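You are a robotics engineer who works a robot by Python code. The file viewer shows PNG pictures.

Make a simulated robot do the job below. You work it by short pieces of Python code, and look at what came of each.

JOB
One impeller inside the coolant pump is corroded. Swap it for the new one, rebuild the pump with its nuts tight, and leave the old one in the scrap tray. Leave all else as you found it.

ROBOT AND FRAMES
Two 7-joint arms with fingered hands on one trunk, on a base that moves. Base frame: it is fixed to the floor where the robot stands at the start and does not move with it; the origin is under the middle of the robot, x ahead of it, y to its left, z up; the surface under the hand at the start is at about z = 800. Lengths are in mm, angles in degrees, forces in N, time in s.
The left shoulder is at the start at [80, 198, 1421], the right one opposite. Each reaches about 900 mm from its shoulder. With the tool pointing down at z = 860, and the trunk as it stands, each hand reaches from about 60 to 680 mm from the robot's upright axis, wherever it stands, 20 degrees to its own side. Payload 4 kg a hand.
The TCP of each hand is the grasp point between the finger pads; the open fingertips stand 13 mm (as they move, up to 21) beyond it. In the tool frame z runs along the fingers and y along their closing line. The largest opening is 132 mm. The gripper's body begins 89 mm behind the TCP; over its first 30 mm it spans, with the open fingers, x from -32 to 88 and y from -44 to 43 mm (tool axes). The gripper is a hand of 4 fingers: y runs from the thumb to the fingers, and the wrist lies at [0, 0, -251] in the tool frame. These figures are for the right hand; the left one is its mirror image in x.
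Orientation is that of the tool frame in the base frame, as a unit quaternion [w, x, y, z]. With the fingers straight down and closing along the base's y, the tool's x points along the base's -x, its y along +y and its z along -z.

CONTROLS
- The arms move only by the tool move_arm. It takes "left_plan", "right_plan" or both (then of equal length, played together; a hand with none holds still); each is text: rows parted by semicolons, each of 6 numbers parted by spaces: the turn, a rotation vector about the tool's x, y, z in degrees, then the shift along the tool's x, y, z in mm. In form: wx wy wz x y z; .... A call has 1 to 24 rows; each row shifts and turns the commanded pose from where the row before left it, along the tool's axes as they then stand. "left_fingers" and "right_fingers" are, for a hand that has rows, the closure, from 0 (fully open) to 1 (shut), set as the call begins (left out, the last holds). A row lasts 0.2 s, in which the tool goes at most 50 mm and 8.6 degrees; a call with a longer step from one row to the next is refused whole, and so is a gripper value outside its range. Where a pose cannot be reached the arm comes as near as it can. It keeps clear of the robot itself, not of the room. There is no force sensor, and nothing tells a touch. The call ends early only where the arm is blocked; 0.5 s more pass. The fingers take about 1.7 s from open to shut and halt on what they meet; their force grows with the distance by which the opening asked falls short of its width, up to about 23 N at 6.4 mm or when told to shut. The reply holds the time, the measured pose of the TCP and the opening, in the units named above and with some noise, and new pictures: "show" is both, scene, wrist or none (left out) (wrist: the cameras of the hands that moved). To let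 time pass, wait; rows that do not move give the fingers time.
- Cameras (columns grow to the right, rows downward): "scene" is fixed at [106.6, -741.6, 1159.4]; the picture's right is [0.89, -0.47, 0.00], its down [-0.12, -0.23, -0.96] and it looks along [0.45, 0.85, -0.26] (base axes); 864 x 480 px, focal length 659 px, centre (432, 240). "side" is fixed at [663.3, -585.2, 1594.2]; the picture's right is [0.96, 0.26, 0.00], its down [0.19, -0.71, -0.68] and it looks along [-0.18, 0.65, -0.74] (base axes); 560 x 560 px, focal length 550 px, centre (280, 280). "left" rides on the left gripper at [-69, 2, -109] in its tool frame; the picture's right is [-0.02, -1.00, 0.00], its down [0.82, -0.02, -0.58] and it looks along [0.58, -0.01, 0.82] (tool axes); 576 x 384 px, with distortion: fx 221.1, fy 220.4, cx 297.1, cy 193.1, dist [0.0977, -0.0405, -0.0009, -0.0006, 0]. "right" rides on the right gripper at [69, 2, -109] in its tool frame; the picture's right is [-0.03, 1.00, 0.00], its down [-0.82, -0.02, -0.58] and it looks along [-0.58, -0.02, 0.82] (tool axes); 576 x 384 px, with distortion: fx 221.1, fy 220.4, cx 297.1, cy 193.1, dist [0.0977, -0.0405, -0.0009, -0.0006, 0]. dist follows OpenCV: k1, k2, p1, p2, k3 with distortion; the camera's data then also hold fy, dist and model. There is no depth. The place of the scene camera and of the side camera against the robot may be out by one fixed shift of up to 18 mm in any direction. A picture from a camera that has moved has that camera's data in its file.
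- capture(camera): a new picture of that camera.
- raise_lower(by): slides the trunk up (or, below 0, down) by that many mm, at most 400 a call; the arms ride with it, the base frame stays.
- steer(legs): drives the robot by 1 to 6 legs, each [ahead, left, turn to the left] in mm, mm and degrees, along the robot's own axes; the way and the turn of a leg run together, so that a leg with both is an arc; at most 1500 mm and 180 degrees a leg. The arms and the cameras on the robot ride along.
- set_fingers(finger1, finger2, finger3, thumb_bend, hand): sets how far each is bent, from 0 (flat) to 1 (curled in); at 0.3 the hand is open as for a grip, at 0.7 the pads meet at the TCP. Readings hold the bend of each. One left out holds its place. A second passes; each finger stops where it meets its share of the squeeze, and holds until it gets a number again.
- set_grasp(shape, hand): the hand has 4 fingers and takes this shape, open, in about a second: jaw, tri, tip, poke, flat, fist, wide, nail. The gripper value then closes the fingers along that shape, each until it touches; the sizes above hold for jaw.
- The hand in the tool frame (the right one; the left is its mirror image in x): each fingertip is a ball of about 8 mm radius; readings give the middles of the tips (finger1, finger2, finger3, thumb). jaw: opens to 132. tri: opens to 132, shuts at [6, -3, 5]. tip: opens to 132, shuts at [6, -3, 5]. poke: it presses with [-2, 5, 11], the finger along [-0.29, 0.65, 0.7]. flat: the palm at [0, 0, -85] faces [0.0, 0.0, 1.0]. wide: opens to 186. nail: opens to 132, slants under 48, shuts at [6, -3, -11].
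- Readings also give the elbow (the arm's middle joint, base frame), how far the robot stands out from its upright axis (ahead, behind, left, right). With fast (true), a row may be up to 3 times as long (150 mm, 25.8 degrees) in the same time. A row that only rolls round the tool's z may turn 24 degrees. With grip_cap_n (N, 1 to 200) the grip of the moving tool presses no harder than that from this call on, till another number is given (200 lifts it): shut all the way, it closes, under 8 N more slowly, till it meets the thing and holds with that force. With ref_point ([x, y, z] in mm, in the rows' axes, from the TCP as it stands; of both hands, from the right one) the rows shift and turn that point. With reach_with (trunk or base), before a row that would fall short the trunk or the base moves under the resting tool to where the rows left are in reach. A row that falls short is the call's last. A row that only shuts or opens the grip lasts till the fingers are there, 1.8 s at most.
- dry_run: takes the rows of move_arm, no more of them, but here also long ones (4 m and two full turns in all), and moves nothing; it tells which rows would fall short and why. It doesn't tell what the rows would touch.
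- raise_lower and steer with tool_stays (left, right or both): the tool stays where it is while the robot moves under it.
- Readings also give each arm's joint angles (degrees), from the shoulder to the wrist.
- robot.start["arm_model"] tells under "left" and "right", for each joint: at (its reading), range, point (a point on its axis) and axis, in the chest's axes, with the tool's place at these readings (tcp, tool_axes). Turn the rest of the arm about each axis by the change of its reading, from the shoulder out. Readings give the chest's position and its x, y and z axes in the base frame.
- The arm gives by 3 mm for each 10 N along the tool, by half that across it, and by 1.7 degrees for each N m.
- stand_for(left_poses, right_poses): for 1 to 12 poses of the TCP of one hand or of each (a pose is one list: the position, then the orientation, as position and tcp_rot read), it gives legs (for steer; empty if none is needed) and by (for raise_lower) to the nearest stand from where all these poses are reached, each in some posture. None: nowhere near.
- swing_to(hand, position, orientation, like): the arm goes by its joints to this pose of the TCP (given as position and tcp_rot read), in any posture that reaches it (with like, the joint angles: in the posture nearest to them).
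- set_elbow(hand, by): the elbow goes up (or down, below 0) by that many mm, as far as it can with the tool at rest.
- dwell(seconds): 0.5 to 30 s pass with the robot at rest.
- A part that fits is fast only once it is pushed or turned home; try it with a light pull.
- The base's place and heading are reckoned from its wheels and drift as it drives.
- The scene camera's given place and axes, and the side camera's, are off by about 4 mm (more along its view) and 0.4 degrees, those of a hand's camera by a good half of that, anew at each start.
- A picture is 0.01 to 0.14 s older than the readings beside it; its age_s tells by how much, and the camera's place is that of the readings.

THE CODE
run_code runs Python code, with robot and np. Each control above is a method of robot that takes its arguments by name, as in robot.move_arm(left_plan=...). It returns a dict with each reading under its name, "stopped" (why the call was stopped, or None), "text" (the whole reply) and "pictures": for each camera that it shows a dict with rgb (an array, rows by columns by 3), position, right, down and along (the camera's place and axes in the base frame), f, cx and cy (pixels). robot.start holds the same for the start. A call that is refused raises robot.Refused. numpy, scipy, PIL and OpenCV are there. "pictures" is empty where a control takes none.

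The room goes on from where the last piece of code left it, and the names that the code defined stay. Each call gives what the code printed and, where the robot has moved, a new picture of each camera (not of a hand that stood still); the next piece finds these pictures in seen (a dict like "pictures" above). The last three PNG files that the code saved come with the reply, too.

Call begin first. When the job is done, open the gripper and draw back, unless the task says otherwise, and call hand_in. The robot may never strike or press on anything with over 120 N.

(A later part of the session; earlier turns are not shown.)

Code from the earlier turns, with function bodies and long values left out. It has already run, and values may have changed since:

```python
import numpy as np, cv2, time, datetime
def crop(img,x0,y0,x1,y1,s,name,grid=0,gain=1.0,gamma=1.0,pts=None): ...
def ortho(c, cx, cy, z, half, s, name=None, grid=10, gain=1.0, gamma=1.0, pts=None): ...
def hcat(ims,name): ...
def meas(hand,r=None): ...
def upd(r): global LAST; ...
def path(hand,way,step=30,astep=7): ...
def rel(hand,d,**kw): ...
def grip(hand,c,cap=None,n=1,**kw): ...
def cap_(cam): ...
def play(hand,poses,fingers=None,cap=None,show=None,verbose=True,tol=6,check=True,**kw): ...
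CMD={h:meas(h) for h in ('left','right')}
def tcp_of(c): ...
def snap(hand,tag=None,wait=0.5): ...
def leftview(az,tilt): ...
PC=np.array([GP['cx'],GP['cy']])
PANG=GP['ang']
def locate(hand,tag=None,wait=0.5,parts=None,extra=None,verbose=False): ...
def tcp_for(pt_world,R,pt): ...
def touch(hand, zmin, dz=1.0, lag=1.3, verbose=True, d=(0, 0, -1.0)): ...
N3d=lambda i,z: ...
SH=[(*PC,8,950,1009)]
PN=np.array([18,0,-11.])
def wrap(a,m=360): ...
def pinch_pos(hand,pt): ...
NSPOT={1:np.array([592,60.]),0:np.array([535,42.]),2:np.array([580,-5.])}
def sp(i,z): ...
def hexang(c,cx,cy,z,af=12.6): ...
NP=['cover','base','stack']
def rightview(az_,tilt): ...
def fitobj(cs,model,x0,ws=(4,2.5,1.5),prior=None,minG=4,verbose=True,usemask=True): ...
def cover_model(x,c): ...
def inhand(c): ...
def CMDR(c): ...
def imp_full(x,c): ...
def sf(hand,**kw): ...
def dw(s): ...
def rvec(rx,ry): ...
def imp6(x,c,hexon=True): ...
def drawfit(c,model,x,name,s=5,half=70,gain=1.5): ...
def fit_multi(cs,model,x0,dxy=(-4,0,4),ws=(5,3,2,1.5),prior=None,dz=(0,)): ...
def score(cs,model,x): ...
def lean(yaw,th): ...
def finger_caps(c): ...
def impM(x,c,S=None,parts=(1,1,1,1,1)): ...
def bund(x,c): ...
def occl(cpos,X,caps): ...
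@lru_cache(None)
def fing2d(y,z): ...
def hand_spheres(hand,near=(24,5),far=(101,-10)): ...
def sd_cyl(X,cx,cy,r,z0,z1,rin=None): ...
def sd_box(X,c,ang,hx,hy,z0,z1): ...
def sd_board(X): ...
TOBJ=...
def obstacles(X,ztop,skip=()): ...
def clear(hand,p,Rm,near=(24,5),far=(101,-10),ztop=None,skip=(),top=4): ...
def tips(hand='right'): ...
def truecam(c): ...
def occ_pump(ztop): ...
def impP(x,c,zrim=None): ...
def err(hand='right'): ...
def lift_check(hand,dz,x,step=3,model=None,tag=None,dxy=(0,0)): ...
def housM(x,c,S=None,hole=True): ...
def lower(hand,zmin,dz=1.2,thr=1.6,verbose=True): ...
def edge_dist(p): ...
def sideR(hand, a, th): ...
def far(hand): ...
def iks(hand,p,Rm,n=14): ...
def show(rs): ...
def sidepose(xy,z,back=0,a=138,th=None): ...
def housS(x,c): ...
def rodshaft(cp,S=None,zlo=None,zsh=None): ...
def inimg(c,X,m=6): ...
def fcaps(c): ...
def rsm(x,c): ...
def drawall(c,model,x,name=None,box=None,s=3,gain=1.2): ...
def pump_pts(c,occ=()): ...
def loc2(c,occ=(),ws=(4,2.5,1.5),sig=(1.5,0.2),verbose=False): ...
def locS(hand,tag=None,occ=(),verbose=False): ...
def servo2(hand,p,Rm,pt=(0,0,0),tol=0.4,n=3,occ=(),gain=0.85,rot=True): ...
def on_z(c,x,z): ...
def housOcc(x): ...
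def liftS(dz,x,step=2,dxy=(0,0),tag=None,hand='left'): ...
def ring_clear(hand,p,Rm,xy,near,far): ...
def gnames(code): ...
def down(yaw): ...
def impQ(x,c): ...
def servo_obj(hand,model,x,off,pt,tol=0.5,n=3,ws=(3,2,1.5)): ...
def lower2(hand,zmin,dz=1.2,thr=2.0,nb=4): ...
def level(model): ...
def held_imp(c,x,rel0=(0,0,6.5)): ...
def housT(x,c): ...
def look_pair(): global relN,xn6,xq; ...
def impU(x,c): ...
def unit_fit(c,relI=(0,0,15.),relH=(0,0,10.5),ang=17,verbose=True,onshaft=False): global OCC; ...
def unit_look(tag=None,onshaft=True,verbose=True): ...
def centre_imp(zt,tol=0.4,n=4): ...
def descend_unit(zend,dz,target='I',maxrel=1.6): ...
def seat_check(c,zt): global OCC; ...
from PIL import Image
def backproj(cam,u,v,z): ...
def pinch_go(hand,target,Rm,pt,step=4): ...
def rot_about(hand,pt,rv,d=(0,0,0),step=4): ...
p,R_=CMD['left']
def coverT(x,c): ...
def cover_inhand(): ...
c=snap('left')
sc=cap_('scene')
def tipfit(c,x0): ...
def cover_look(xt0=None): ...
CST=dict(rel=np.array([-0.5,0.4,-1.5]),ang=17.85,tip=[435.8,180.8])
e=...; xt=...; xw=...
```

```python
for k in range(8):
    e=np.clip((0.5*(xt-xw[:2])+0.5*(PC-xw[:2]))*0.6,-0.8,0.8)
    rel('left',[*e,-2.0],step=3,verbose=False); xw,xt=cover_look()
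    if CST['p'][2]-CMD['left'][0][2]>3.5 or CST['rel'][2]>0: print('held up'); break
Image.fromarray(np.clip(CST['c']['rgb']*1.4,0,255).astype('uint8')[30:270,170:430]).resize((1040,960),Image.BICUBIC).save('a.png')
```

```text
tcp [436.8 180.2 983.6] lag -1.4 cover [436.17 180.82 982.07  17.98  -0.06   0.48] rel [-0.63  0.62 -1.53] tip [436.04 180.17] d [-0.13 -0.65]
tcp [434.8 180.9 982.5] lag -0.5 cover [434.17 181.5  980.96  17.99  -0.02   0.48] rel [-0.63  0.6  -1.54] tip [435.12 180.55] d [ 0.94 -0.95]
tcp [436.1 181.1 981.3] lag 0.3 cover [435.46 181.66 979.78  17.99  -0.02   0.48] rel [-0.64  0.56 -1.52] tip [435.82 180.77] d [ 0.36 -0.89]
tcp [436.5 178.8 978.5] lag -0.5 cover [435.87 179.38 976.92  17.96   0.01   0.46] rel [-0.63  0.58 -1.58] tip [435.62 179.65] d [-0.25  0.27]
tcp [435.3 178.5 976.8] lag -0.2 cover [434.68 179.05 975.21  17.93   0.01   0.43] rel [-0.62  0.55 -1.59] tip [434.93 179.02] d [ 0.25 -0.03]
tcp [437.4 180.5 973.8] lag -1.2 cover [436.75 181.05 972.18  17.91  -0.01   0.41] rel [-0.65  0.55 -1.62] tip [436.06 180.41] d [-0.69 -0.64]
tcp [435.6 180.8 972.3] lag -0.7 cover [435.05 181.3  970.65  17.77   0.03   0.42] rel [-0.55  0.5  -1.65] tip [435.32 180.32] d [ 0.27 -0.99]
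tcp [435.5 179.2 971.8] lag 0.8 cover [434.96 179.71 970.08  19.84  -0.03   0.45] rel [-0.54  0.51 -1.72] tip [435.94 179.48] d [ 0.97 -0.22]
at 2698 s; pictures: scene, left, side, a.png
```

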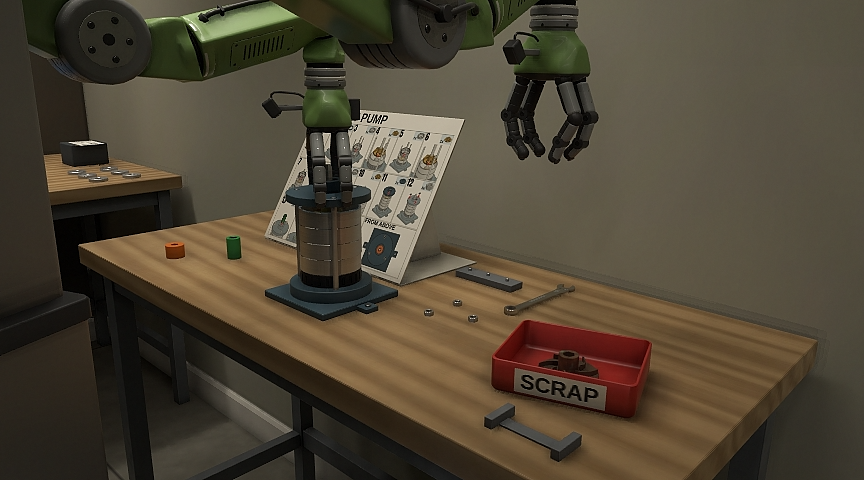

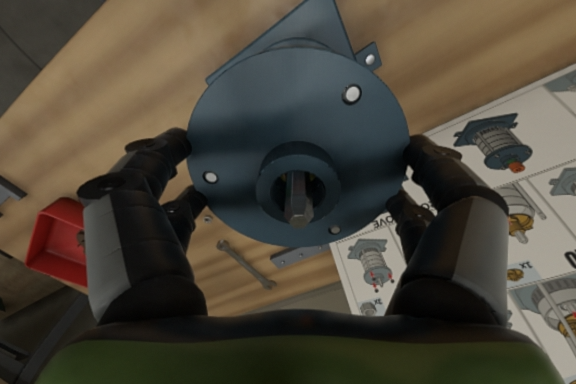

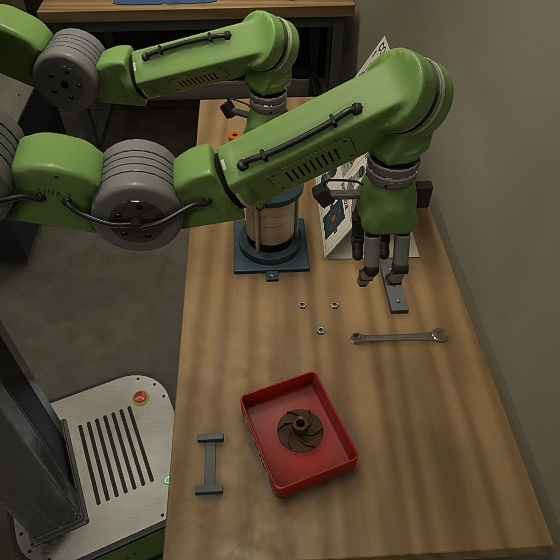

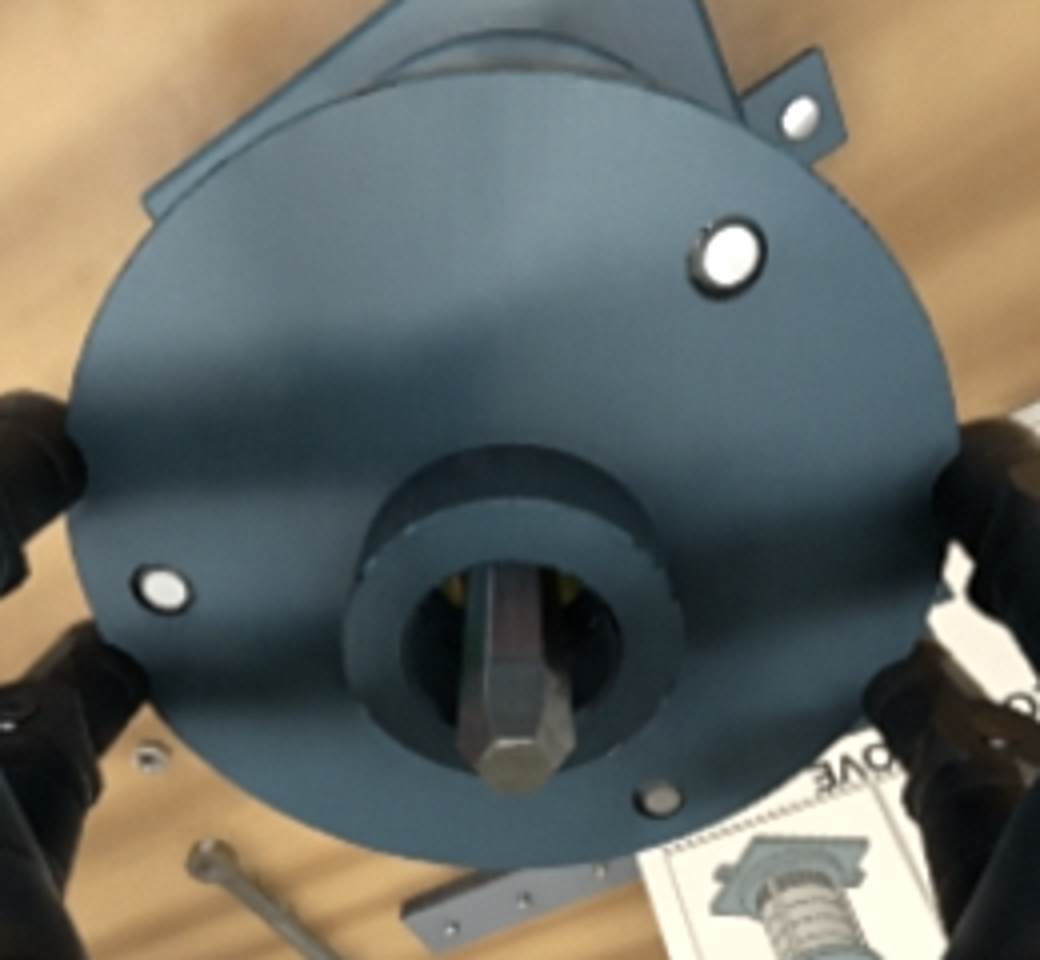

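```python
for k in range(10):
    CST['ang']=17.9
    e=np.clip((xt-xw[:2]-[0.2,-0.4])*0.5,-0.5,0.5)
    rel('left',[*e,-2.0],step=3,verbose=False); xw,xt=cover_look()
    if CST['p'][2]-CMD['left'][0][2]>3.5 or CST['rel'][2]>0: print('held up'); break
Image.fromarray(np.clip(CST['c']['rgb']*1.4,0,255).astype('uint8')[30:270,170:430]).resize((1040,960),Image.BICUBIC).save('a.png')
```

```text
tcp [436.7 179.9 969.5] lag 0.5 cover [436.15 180.38 967.78  17.85  -0.04   0.43] rel [-0.55  0.48 -1.72] tip [435.89 179.65] d [-0.26 -0.73]
tcp [435.1 180.6 968.2] lag 1.2 cover [434.53 181.11 966.42  18.41  -0.01   0.39] rel [-0.57  0.51 -1.78] tip [435.97 179.8 ] d [ 1.45 -1.3 ]
tcp [435.8 182.4 966.6] lag 1.6 cover [435.27 182.91 964.87  17.91   0.01   0.42] rel [-0.53  0.51 -1.73] tip [436.24 182.22] d [ 0.97 -0.69]
tcp [435.8 180.6 962.9] lag -0.1 cover [435.27 181.13 961.15  17.36   0.02   0.44] rel [-0.53  0.53 -1.75] tip [435.07 180.89] d [-0.2  -0.25]
tcp [436.3 180.3 961.8] lag 0.8 cover [435.75 180.8  960.07  17.92   0.07   0.39] rel [-0.55  0.5  -1.73] tip [435.65 180.5 ] d [-0.1 -0.3]
tcp [436.3 179.3 959.9] lag 0.9 cover [435.71 179.78 958.11  17.8    0.08   0.32] rel [-0.59  0.48 -1.79] tip [435.7  179.45] d [-0.01 -0.33]
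tcp [436.2 179.  959.5] lag 2.5 cover [435.68 179.61 957.9   17.94   0.09   0.34] rel [-0.52  0.61 -1.6 ] tip [435.89 179.54] d [ 0.22 -0.07]
tcp [436.2 178.6 960.3] lag 5.3 cover [435.56 179.23 958.99  17.96   0.01   0.37] rel [-0.64  0.63 -1.31] tip [436.9 179. ] d [ 1.34 -0.23]
held up
at 2708 s; pictures: scene, left, side, a.png
```

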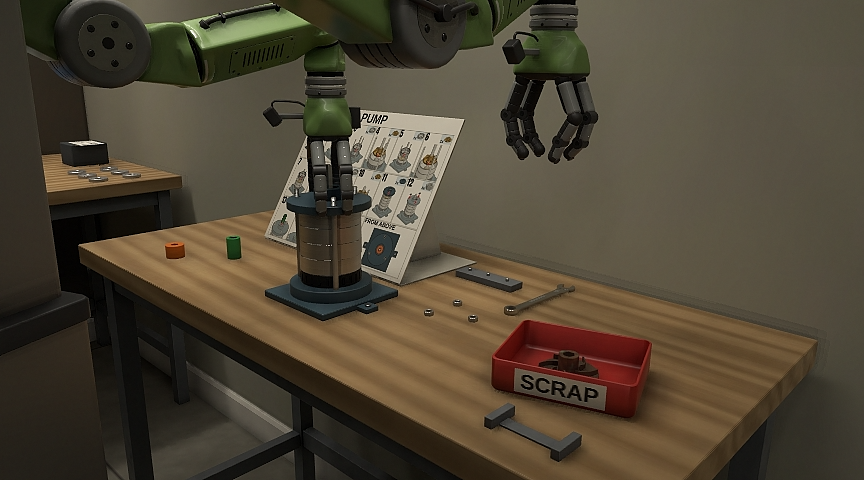

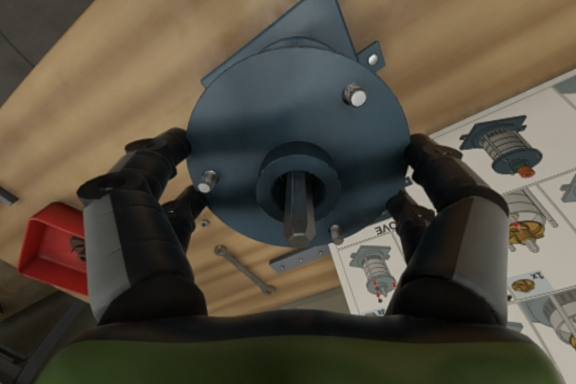

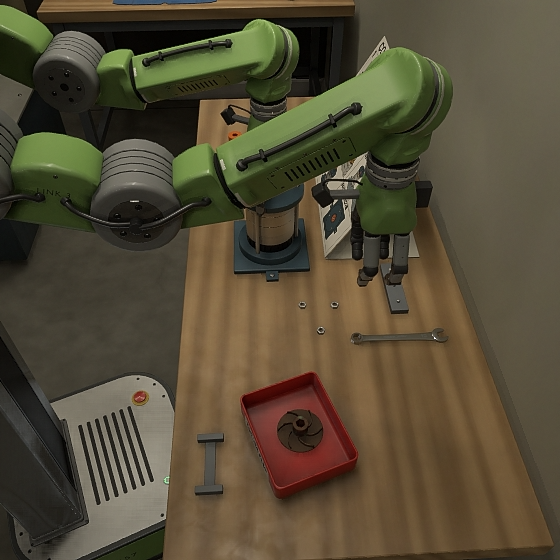

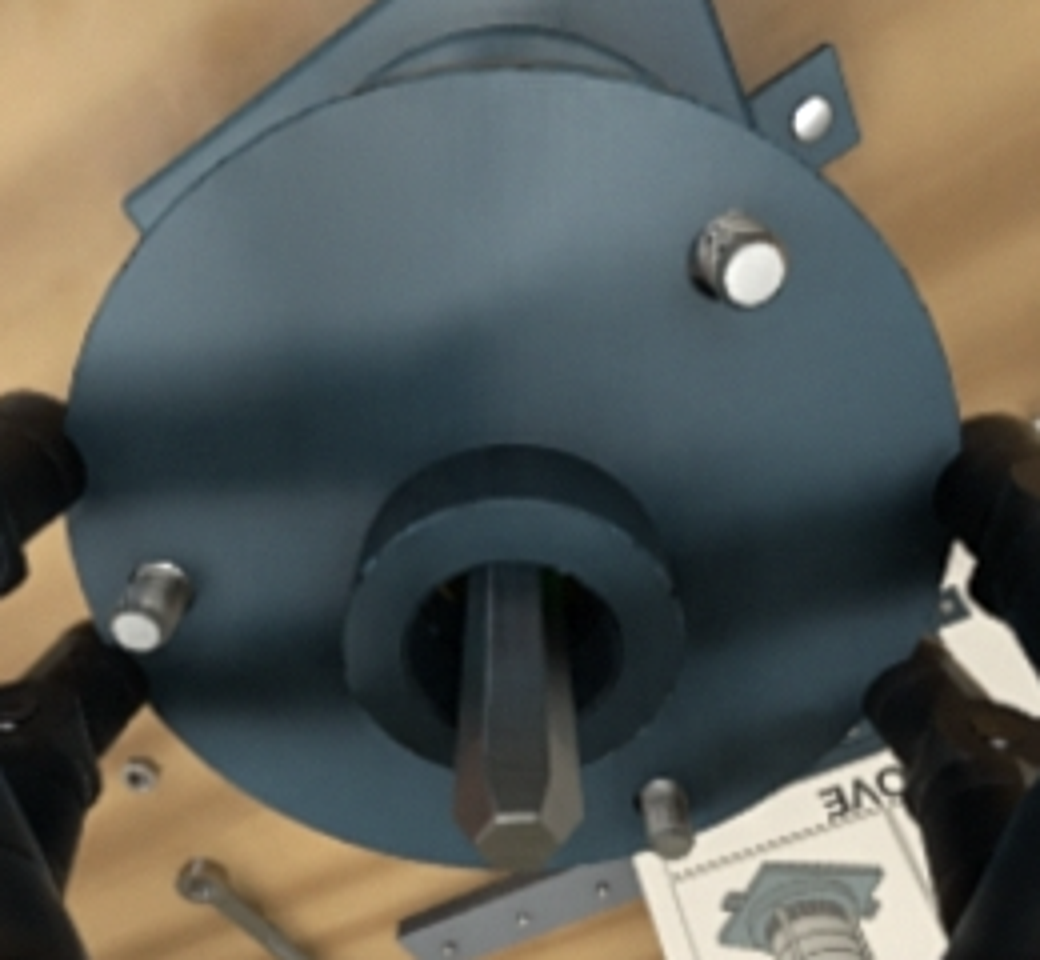

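```python
rel('left',[0,0,2.5],step=3,verbose=False)
grip('left',0.2,n=7); dw(0.5)
rel('left',[0,0,75],step=10); 
upd(robot.set_grasp(shape='jaw',hand='left'))
grip('left',0.3,n=2)
TOBJ.pop('cover',None)
p,R_=leftview(-42,40); print(p,R_)
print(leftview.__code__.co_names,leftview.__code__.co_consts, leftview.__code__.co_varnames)
print(list(robot.start['pictures'].keys()))
s0=robot.start['pictures']['scene']; sc=cap_('scene')
print(s0['position'],sc['position'])
crop(sc['rgb'],260,150,400,330,6,'a.png',gain=1.5)
```

```text
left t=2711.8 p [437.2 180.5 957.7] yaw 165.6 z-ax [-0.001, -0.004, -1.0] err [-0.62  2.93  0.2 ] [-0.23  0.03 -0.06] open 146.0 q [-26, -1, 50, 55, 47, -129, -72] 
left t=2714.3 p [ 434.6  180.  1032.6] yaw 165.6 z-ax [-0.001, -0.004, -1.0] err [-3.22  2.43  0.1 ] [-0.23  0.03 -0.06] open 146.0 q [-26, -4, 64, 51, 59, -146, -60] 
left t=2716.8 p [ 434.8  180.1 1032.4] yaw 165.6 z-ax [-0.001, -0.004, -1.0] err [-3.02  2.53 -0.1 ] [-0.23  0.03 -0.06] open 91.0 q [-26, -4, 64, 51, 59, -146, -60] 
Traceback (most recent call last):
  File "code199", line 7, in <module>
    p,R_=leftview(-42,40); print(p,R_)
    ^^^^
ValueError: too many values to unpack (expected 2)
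at 2717 s; pictures: scene, left, side
```

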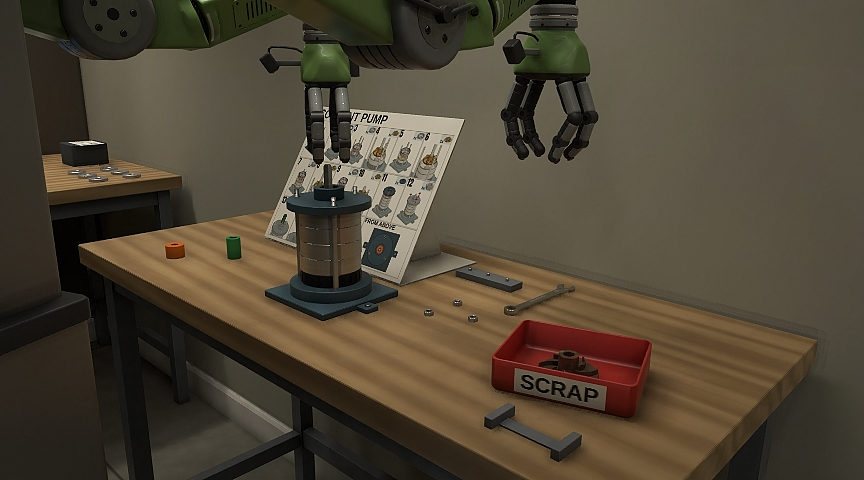

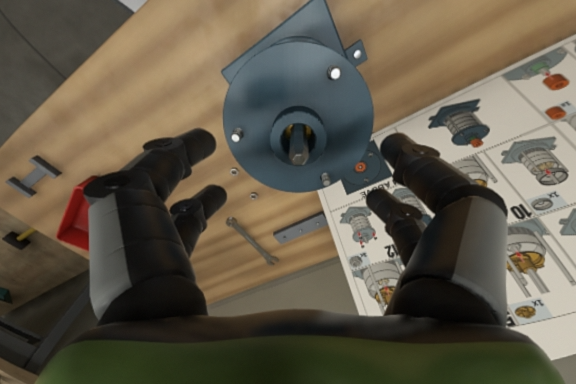

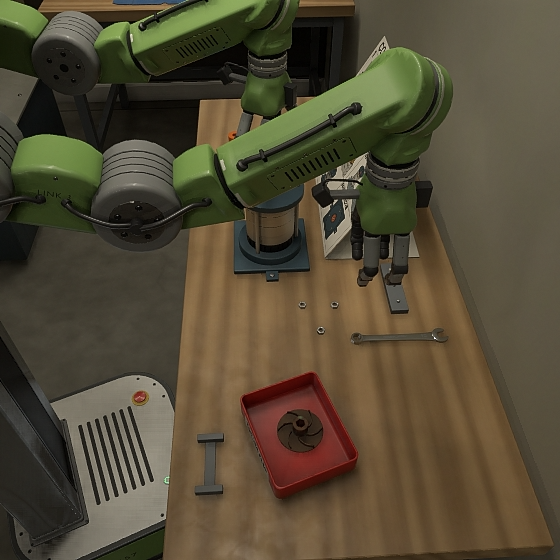

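```python
s0=robot.start['pictures']['scene']
acc=np.mean([cap_('scene')['rgb'].astype(float) for k in range(4)],0)
import cv2
def cr(im,x0,y0,x1,y1,s,g=1.6): return cv2.resize(np.clip(im[y0:y1,x0:x1].astype(float)*g,0,255).astype('uint8'),None,fx=s,fy=s,interpolation=cv2.INTER_CUBIC)
A=cr(s0['rgb'],275,155,385,305,6); B=cr(acc,275,155,385,305,6)
Image.fromarray(np.hstack([A,B])).save('a.png')
def shift_est(a,b,box):
    x0,y0,x1,y1=box
    ga=cv2.cvtColor(a.astype('float32'),cv2.COLOR_RGB2GRAY); gb=cv2.cvtColor(b.astype('float32'),cv2.COLOR_RGB2GRAY)
    best=[]
    for dy in np.arange(-2,2.01,0.1):
        for dx in np.arange(-1.5,1.51,0.25):
            w=cv2.warpAffine(gb,np.float32([[1,0,-dx],[0,1,-dy]]),(gb.shape[1],gb.shape[0]),flags=cv2.INTER_CUBIC)[y0:y1,x0:x1]; u=ga[y0:y1,x0:x1]
            best.append((np.corrcoef(w.ravel(),u.ravel())[0,1],dx,dy))
    return np.round(max(best),2)
print('cover L',shift_est(s0['rgb'],acc,(284,200,326,216)),'cover R',shift_est(s0['rgb'],acc,(342,198,374,216)),'base',shift_est(s0['rgb'],acc,(265,280,398,322)))
```

```text
cover L [ 0.95  0.25 -0.1 ] cover R [ 0.95  0.25 -0.1 ] base [0.98 0.   0.  ]
at 2717 s; pictures: a.png
```

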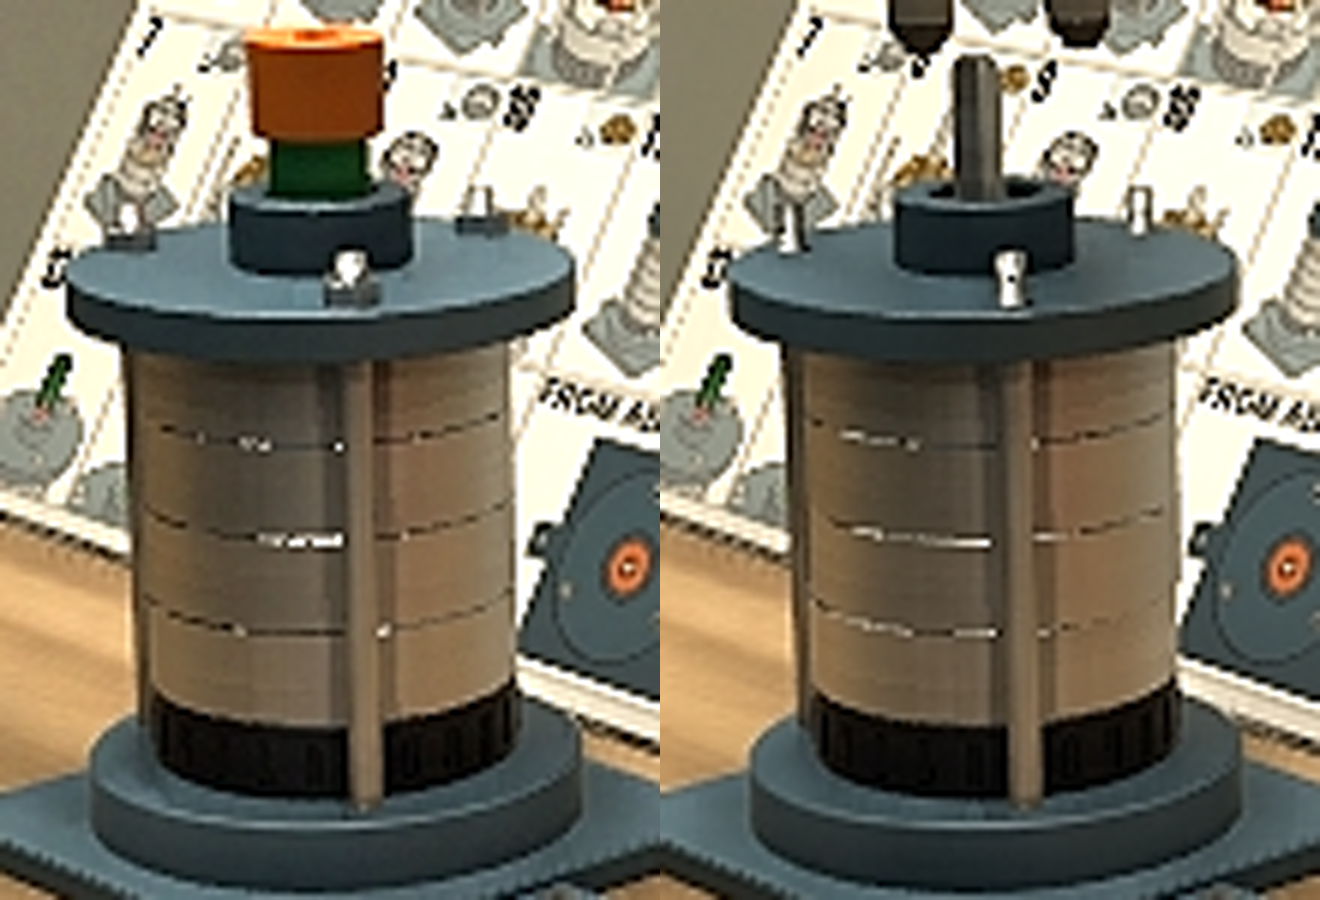

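```python
play('left',path('left',[((370,250,1035),165),((300,380,980),150),((290,410,950),145)],step=22),tol=12)
upd(robot.set_grasp(shape='nail',hand='right'))
grip('right',0.8,cap=5,n=6)
Rm=down(18)
play('right',path('right',[((600,0,930),18),(tcp_for(sp(0,860),Rm,PN),18),(tcp_for(sp(0,830),Rm,PN),18)],step=22),tol=12)
c=snap('right'); tips('right')
print(pinch_pos('right',PN))
for i in range(3): print(i,hexang(c,*NSPOT[i],806.6))
hcat([ortho(c,*NSPOT[i],806.6,14,12,grid=0,gain=1.6) for i in range(3)],'a.png')
```

```text
left t=2720.9 p [289.2 413.6 948.2] yaw 145.1 z-ax [0.0, -0.006, -1.0] err [-0.8  3.6 -1.8] [-0.36 -0.01  0.09] open 91.1 q [10, 2, 40, 64, 50, -134, -125] 
right t=2725.0 p [ 651.   -62.3 1049. ] yaw 18.1 z-ax [0.0, 0.0, -1.0] err [ 1.  -2.3 -1. ] [0.   0.   0.06] open 25.4 q [17, -6, 64, 58, 112, 157, 27] 
right t=2728.2 p [552.8  46.4 819.6] yaw 18.1 z-ax [-0.002, -0.002, -1.0] err [ 1.68 -1.66  0.6 ] [-0.13  0.1   0.06] open 25.4 q [-3, 2, 21, 65, 146, 107, 80] 
[[17.9, 20.8, -11.4], [-18.0, 21.5, -11.6], [-17.7, -20.8, -11.9], [19.5, -20.5, -11.0]] [0.67, 0.68, 0.67, 0.52]
[535.69  40.82 830.7 ]
0 (np.float64(18.2), array([0.8, 0.3]), np.float64(6.4))
1 (np.float64(18.1), array([ 0.9, -0.8]), np.float64(2.8))
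2 (np.float64(56.5), array([-33.7, -44.6]), np.float64(1.3))
at 2729 s; pictures: scene, right, left, side, a.png
```

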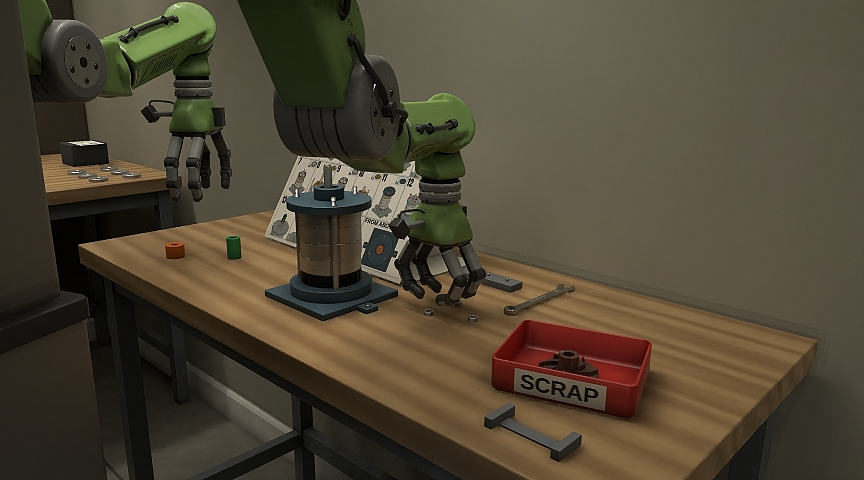

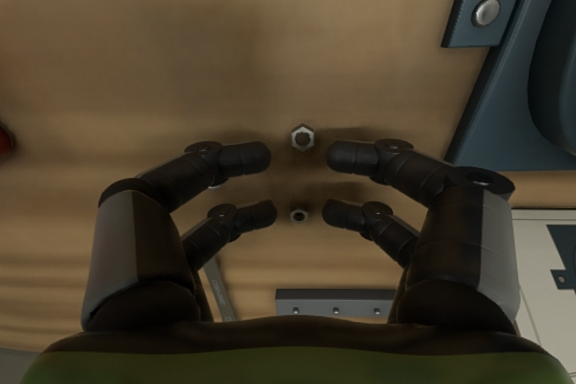

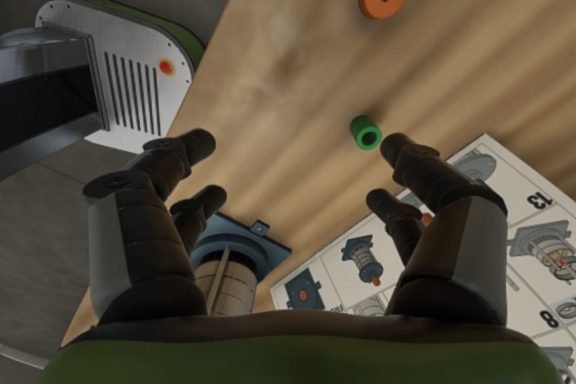

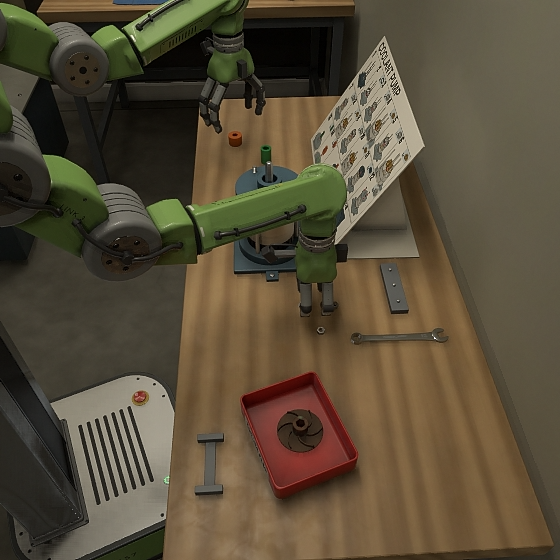

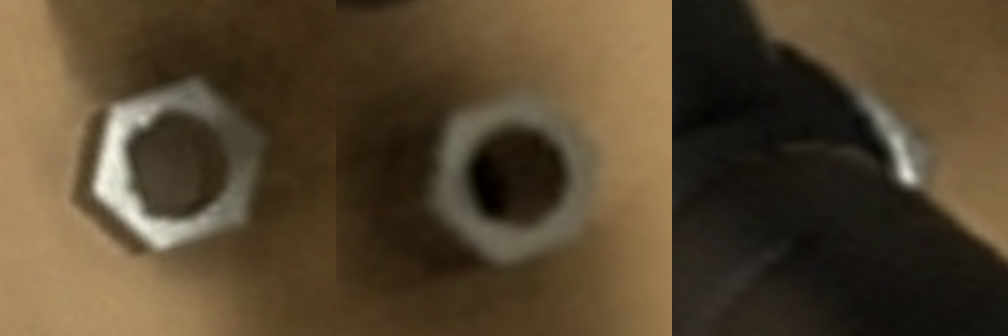

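```python
def nut_pick(xy,pt,yaw=18,cap=5):
    Rm=down(yaw); xy=np.array(xy,float)
    pinch_go('right',[*xy,815],Rm,pt)
    for k in range(4):
        c=snap('right'); a,d,s=hexang(c,*xy,806.6); p,R_=tcp_of(c); pp=p+R_@pt
        if s>2 and np.abs(d).max()<3: xy=xy+d
        e=xy-pp[:2]; print('nut',np.round(xy,1),a,s,'e',np.round(e,2),'z',round(pp[2],1))
        if np.abs(e).max()<0.5 or k==3: break
        rel('right',[*(e*0.75),(813.5-pp[2])*0.7],step=3,verbose=False)
    print(touch('right',meas('right')[0][2]-(pinch_pos('right',pt)[2]-806.5),dz=1.0,lag=1.6))
    c=snap('right'); a,d,s=hexang(c,*xy,806.6); pp=pinch_pos('right',pt); print('pinch',np.round(pp,1),'nut',xy+d,a,'lag',meas('right')[0][2]-CMD['right'][0][2])
    return c,xy+d
c,xyn=nut_pick(np.array(NSPOT[0])+[0.8,0.3],PN)
crop(c['rgb'],250,110,350,200,8,'a.png',gain=1.8)
```

```text
nut [534.   43.6] 18.4 6.0 e [0.21 0.88] z 815.6
nut [533.7  43.1] 17.6 6.0 e [ 0.21 -0.42] z 813.2
touch [(800.8, 801.5), (799.8, 799.8), (798.8, 798.5), (797.8, 798.5), (796.8, 798.0), (795.8, 798.1), (794.8, 797.9)]
(True, np.float64(2.699999999999932))
pinch [534.5  43.9 809.1] nut [534.7  43.3] 18.5 lag 3.2700000000000955
at 2736 s; pictures: scene, right, side, a.png
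```

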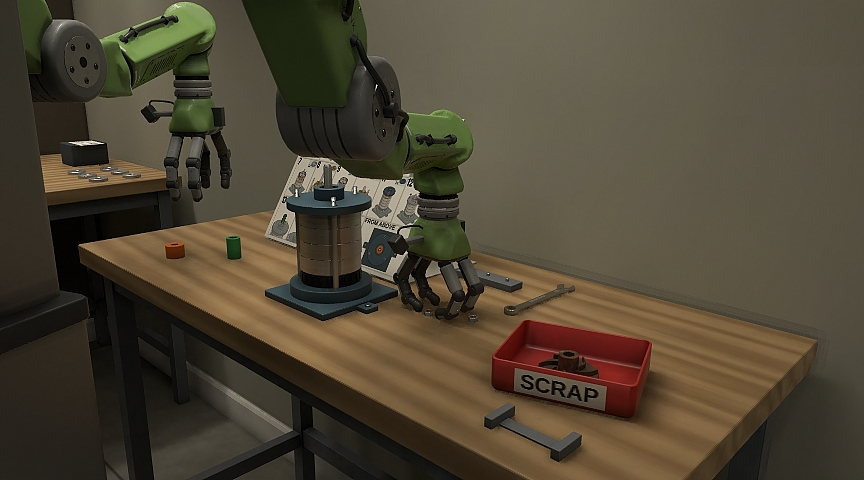

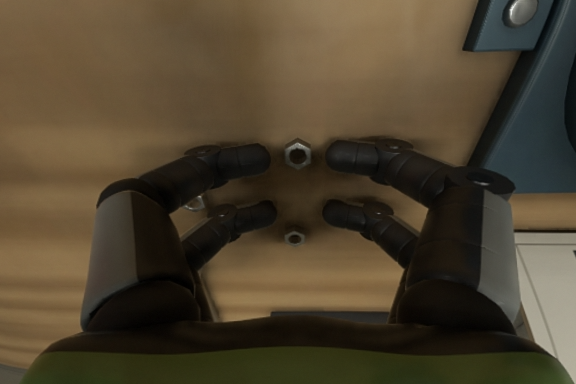

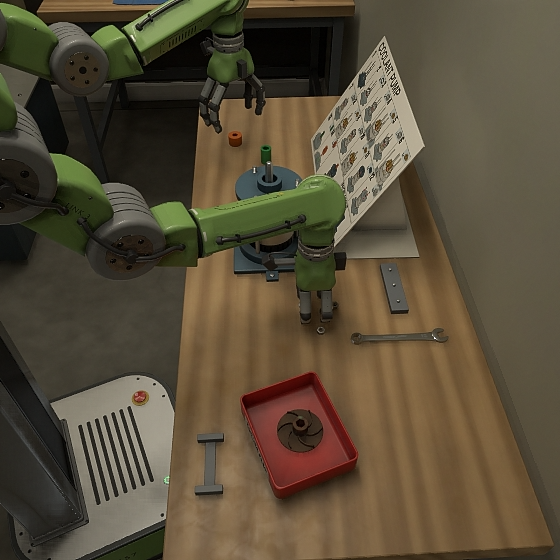

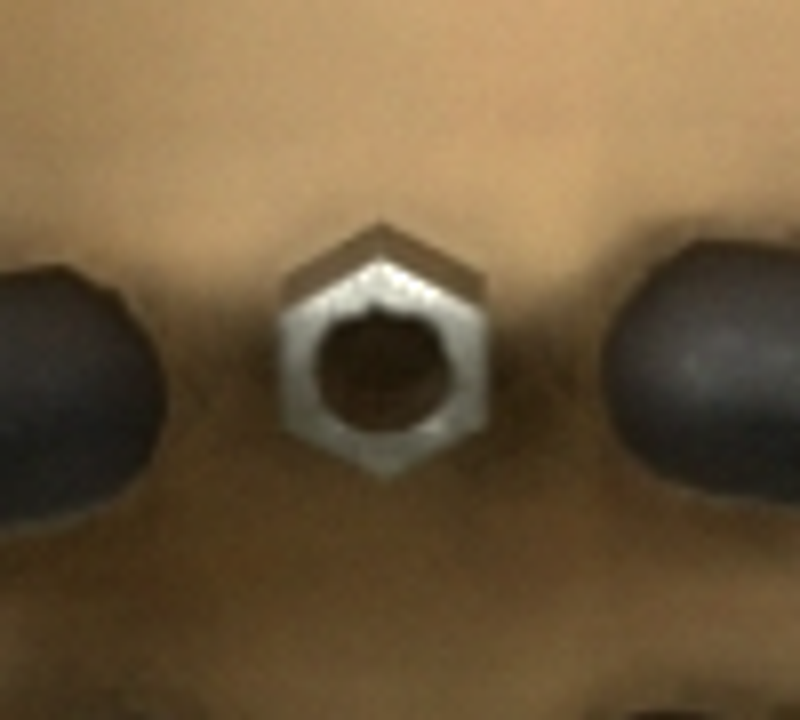

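```python
def nut_close(cap=5):
    lag=meas('right')[0][2]-CMD['right'][0][2]
    rel('right',[0,0,max(0,lag-1.2)],verbose=False)
    grip('right',1.0,cap=cap,n=9,verbose=False); tips('right'); c0=snap('right')
    print(meas('right')[0][2],CMD['right'][0][2])
    rel('right',[0,0,16],step=6,verbose=False); c1=snap('right'); tips('right')
    return c0,c1
c0,c1=nut_close()
hcat([crop(c['rgb'],255,115,345,195,7,None,gain=1.8) for c in (c0,c1)],'a.png')
```

```text
[[17.8, 11.4, -11.2], [-17.6, 5.9, -12.6], [-18.2, -5.8, -11.7], [19.5, -12.9, -10.9]] [0.73, 0.75, 0.76, 0.57]
798.1 796.9
[[17.8, 11.4, -11.2], [-17.6, 5.9, -12.6], [-18.2, -5.8, -11.7], [19.5, -12.9, -10.9]] [0.73, 0.75, 0.76, 0.57]
at 2741 s; pictures: scene, right, side, a.png
```

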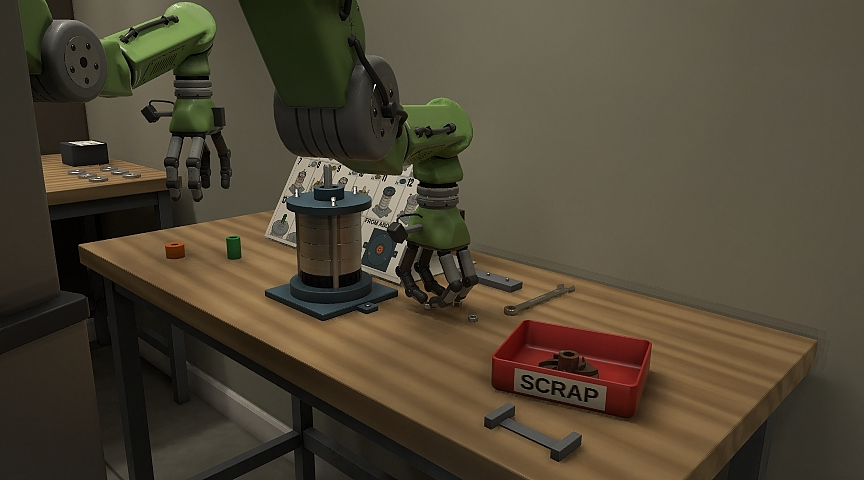

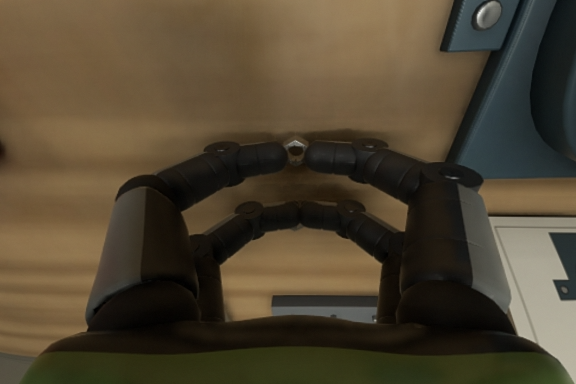

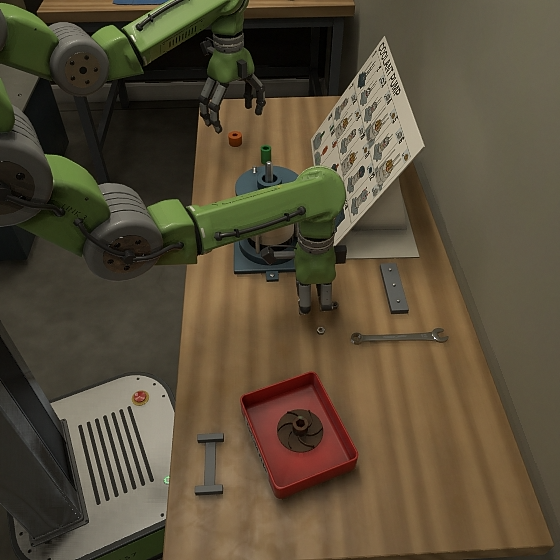

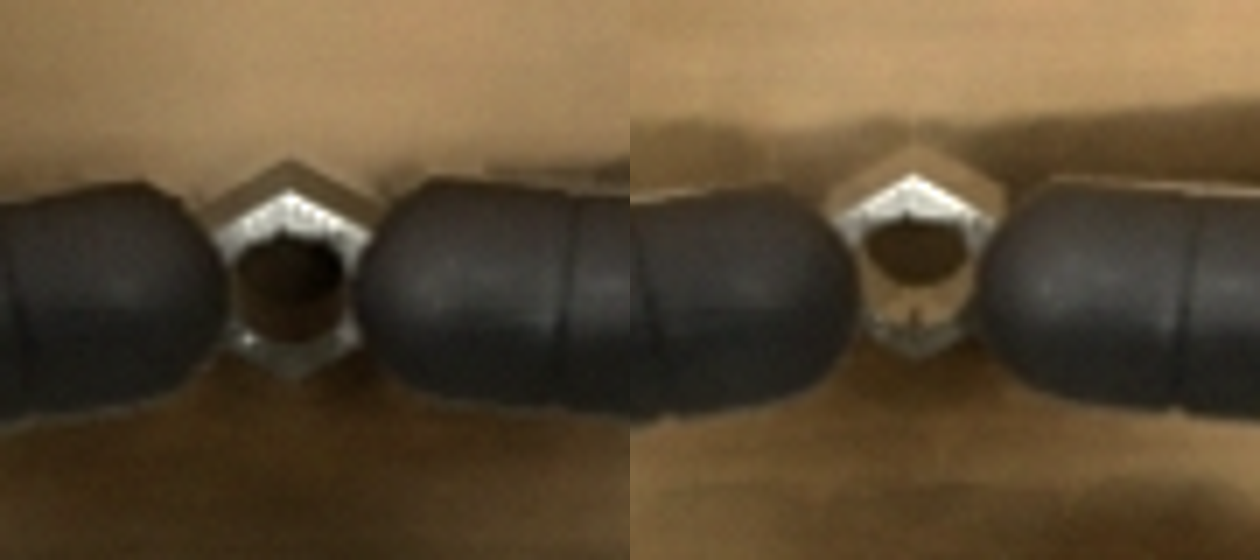

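```python
dw(3); c2=snap('right')
rel('right',[-4,6,0],step=7,verbose=False); rel('right',[4,-6,0],step=7,verbose=False); rel('right',[0,0,8],step=8,verbose=False); rel('right',[0,0,-8],step=8,verbose=False)
c3=snap('right')
hcat([crop(c['rgb'],270,125,320,180,8,None,gain=1.8) for c in (c1,c2,c3)],'a.png')
sc=np.mean([cap_('scene')['rgb'].astype(float) for k in range(3)],0)
Image.fromarray(cr(sc,400,270,480,330,12)).save('b.png')
```

```text
at 2747 s; pictures: scene, side, a.png, b.png
```

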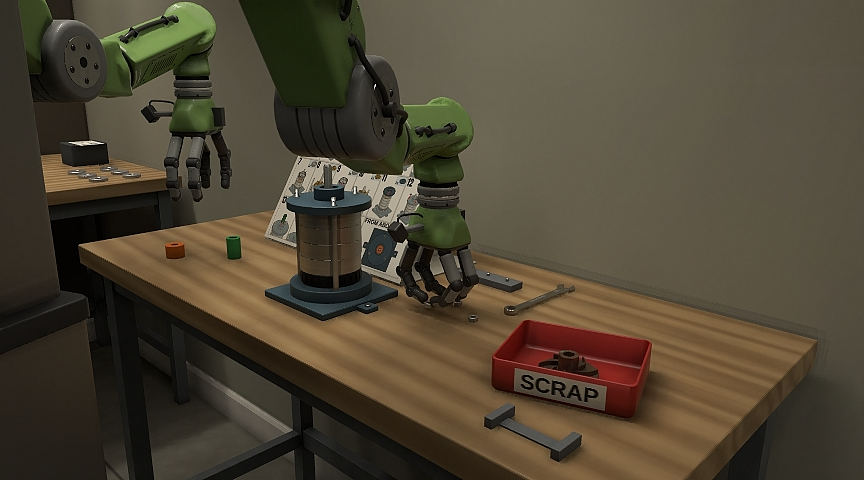

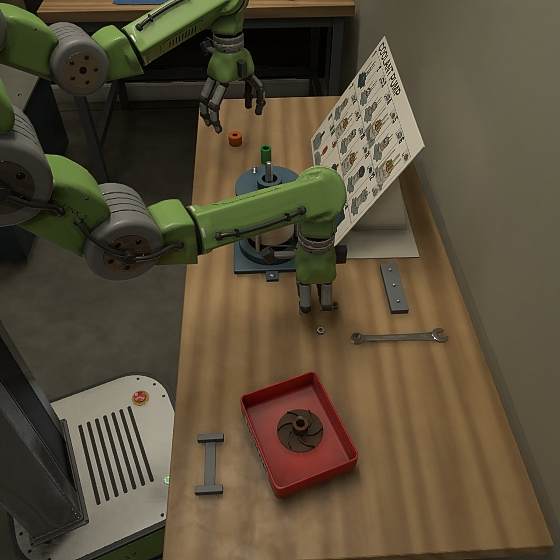

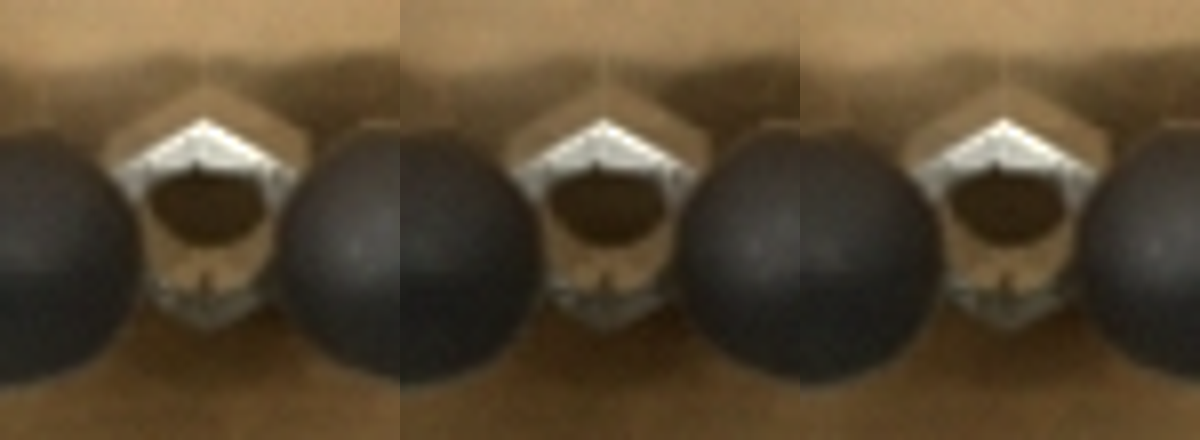

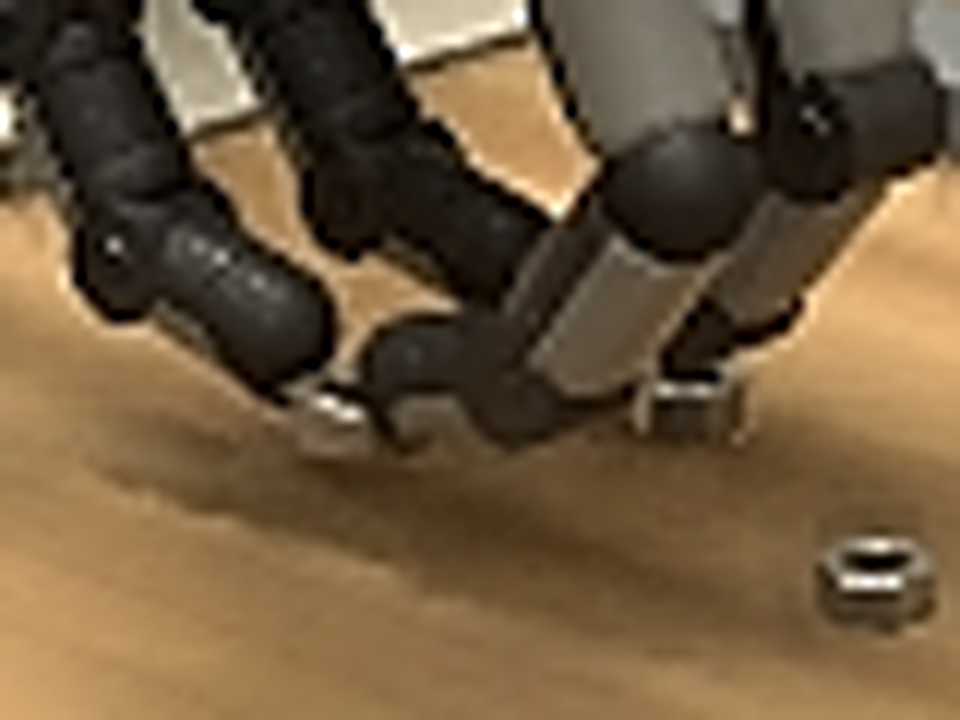

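```python
def ray(c,u,v):
    K=np.array([[c['f'],0,c['cx']],[0,c['fy'],c['cy']],[0,0,1.]])
    n=cv2.undistortPoints(np.array([[[u,v]]],float),K,np.array(c['dist'],float))[0,0]
    return np.array(c['position']),np.array(c['along'])+n[0]*np.array(c['right'])+n[1]*np.array(c['down'])
def onplane(c,u,v,z):
    o,d=ray(c,u,v); return o+d*(z-o[2])/d[2]
def totool(c,X):
    p,R_=tcp_of(c); return R_.T@(X-p)
for cc,vs,zs in ((c0,((295.9,141.6),(295.9,169.1)),(8.5,)),(c3,((294.9,139.25),(295.4,166.1)),(8.5,7,6,5,4))):
    for z in zs:
        zz=tcp_of(cc)[0][2]+z
        A=onplane(cc,*vs[0],zz);B=onplane(cc,*vs[1],zz); print(z,np.round(totool(cc,(A+B)/2),2),round(np.linalg.norm(A-B),2))
Rm=down(18)
way=[(tcp_for([540,45,900],Rm,PN),18),(tcp_for([540,70,1005],Rm,PN),18),(tcp_for([505,180,1005],Rm,PN),18),(tcp_for(N3d(0,1005),Rm,PN),18)]
play('right',path('right',way,step=14),tol=12)
OCC=[]
c=locate('right',parts=NP,extra=SH)
print(c['true'][0],tcp_of(c)[0],meas('right')[0])
crop(c['rgb'],200,0,400,200,5,'a.png',gain=1.6)
```

```text
8.5 [17.99 -1.4  -8.46] 15.12
8.5 [19.49 -1.72 -8.5 ] 14.53
7 [18.78 -1.76 -7.  ] 14.74
6 [18.31 -1.79 -6.  ] 14.88
5 [17.84 -1.82 -5.  ] 15.03
4 [17.37 -1.84 -4.  ] 15.17
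right t=2754.0 p [503.2 201.3 992.6] yaw 18.1 z-ax [0.0, 0.0, -1.0] err [ 1.35 -1.37 -1.4 ] [0.   0.   0.06] open 3.9 q [-20, 17, 32, 60, 126, 140, 77] 
[503.46 202.03 993.38] [503.46 202.03 993.38] [503.2 201.2 992.6]
at 2755 s; pictures: scene, right, side, a.png
```

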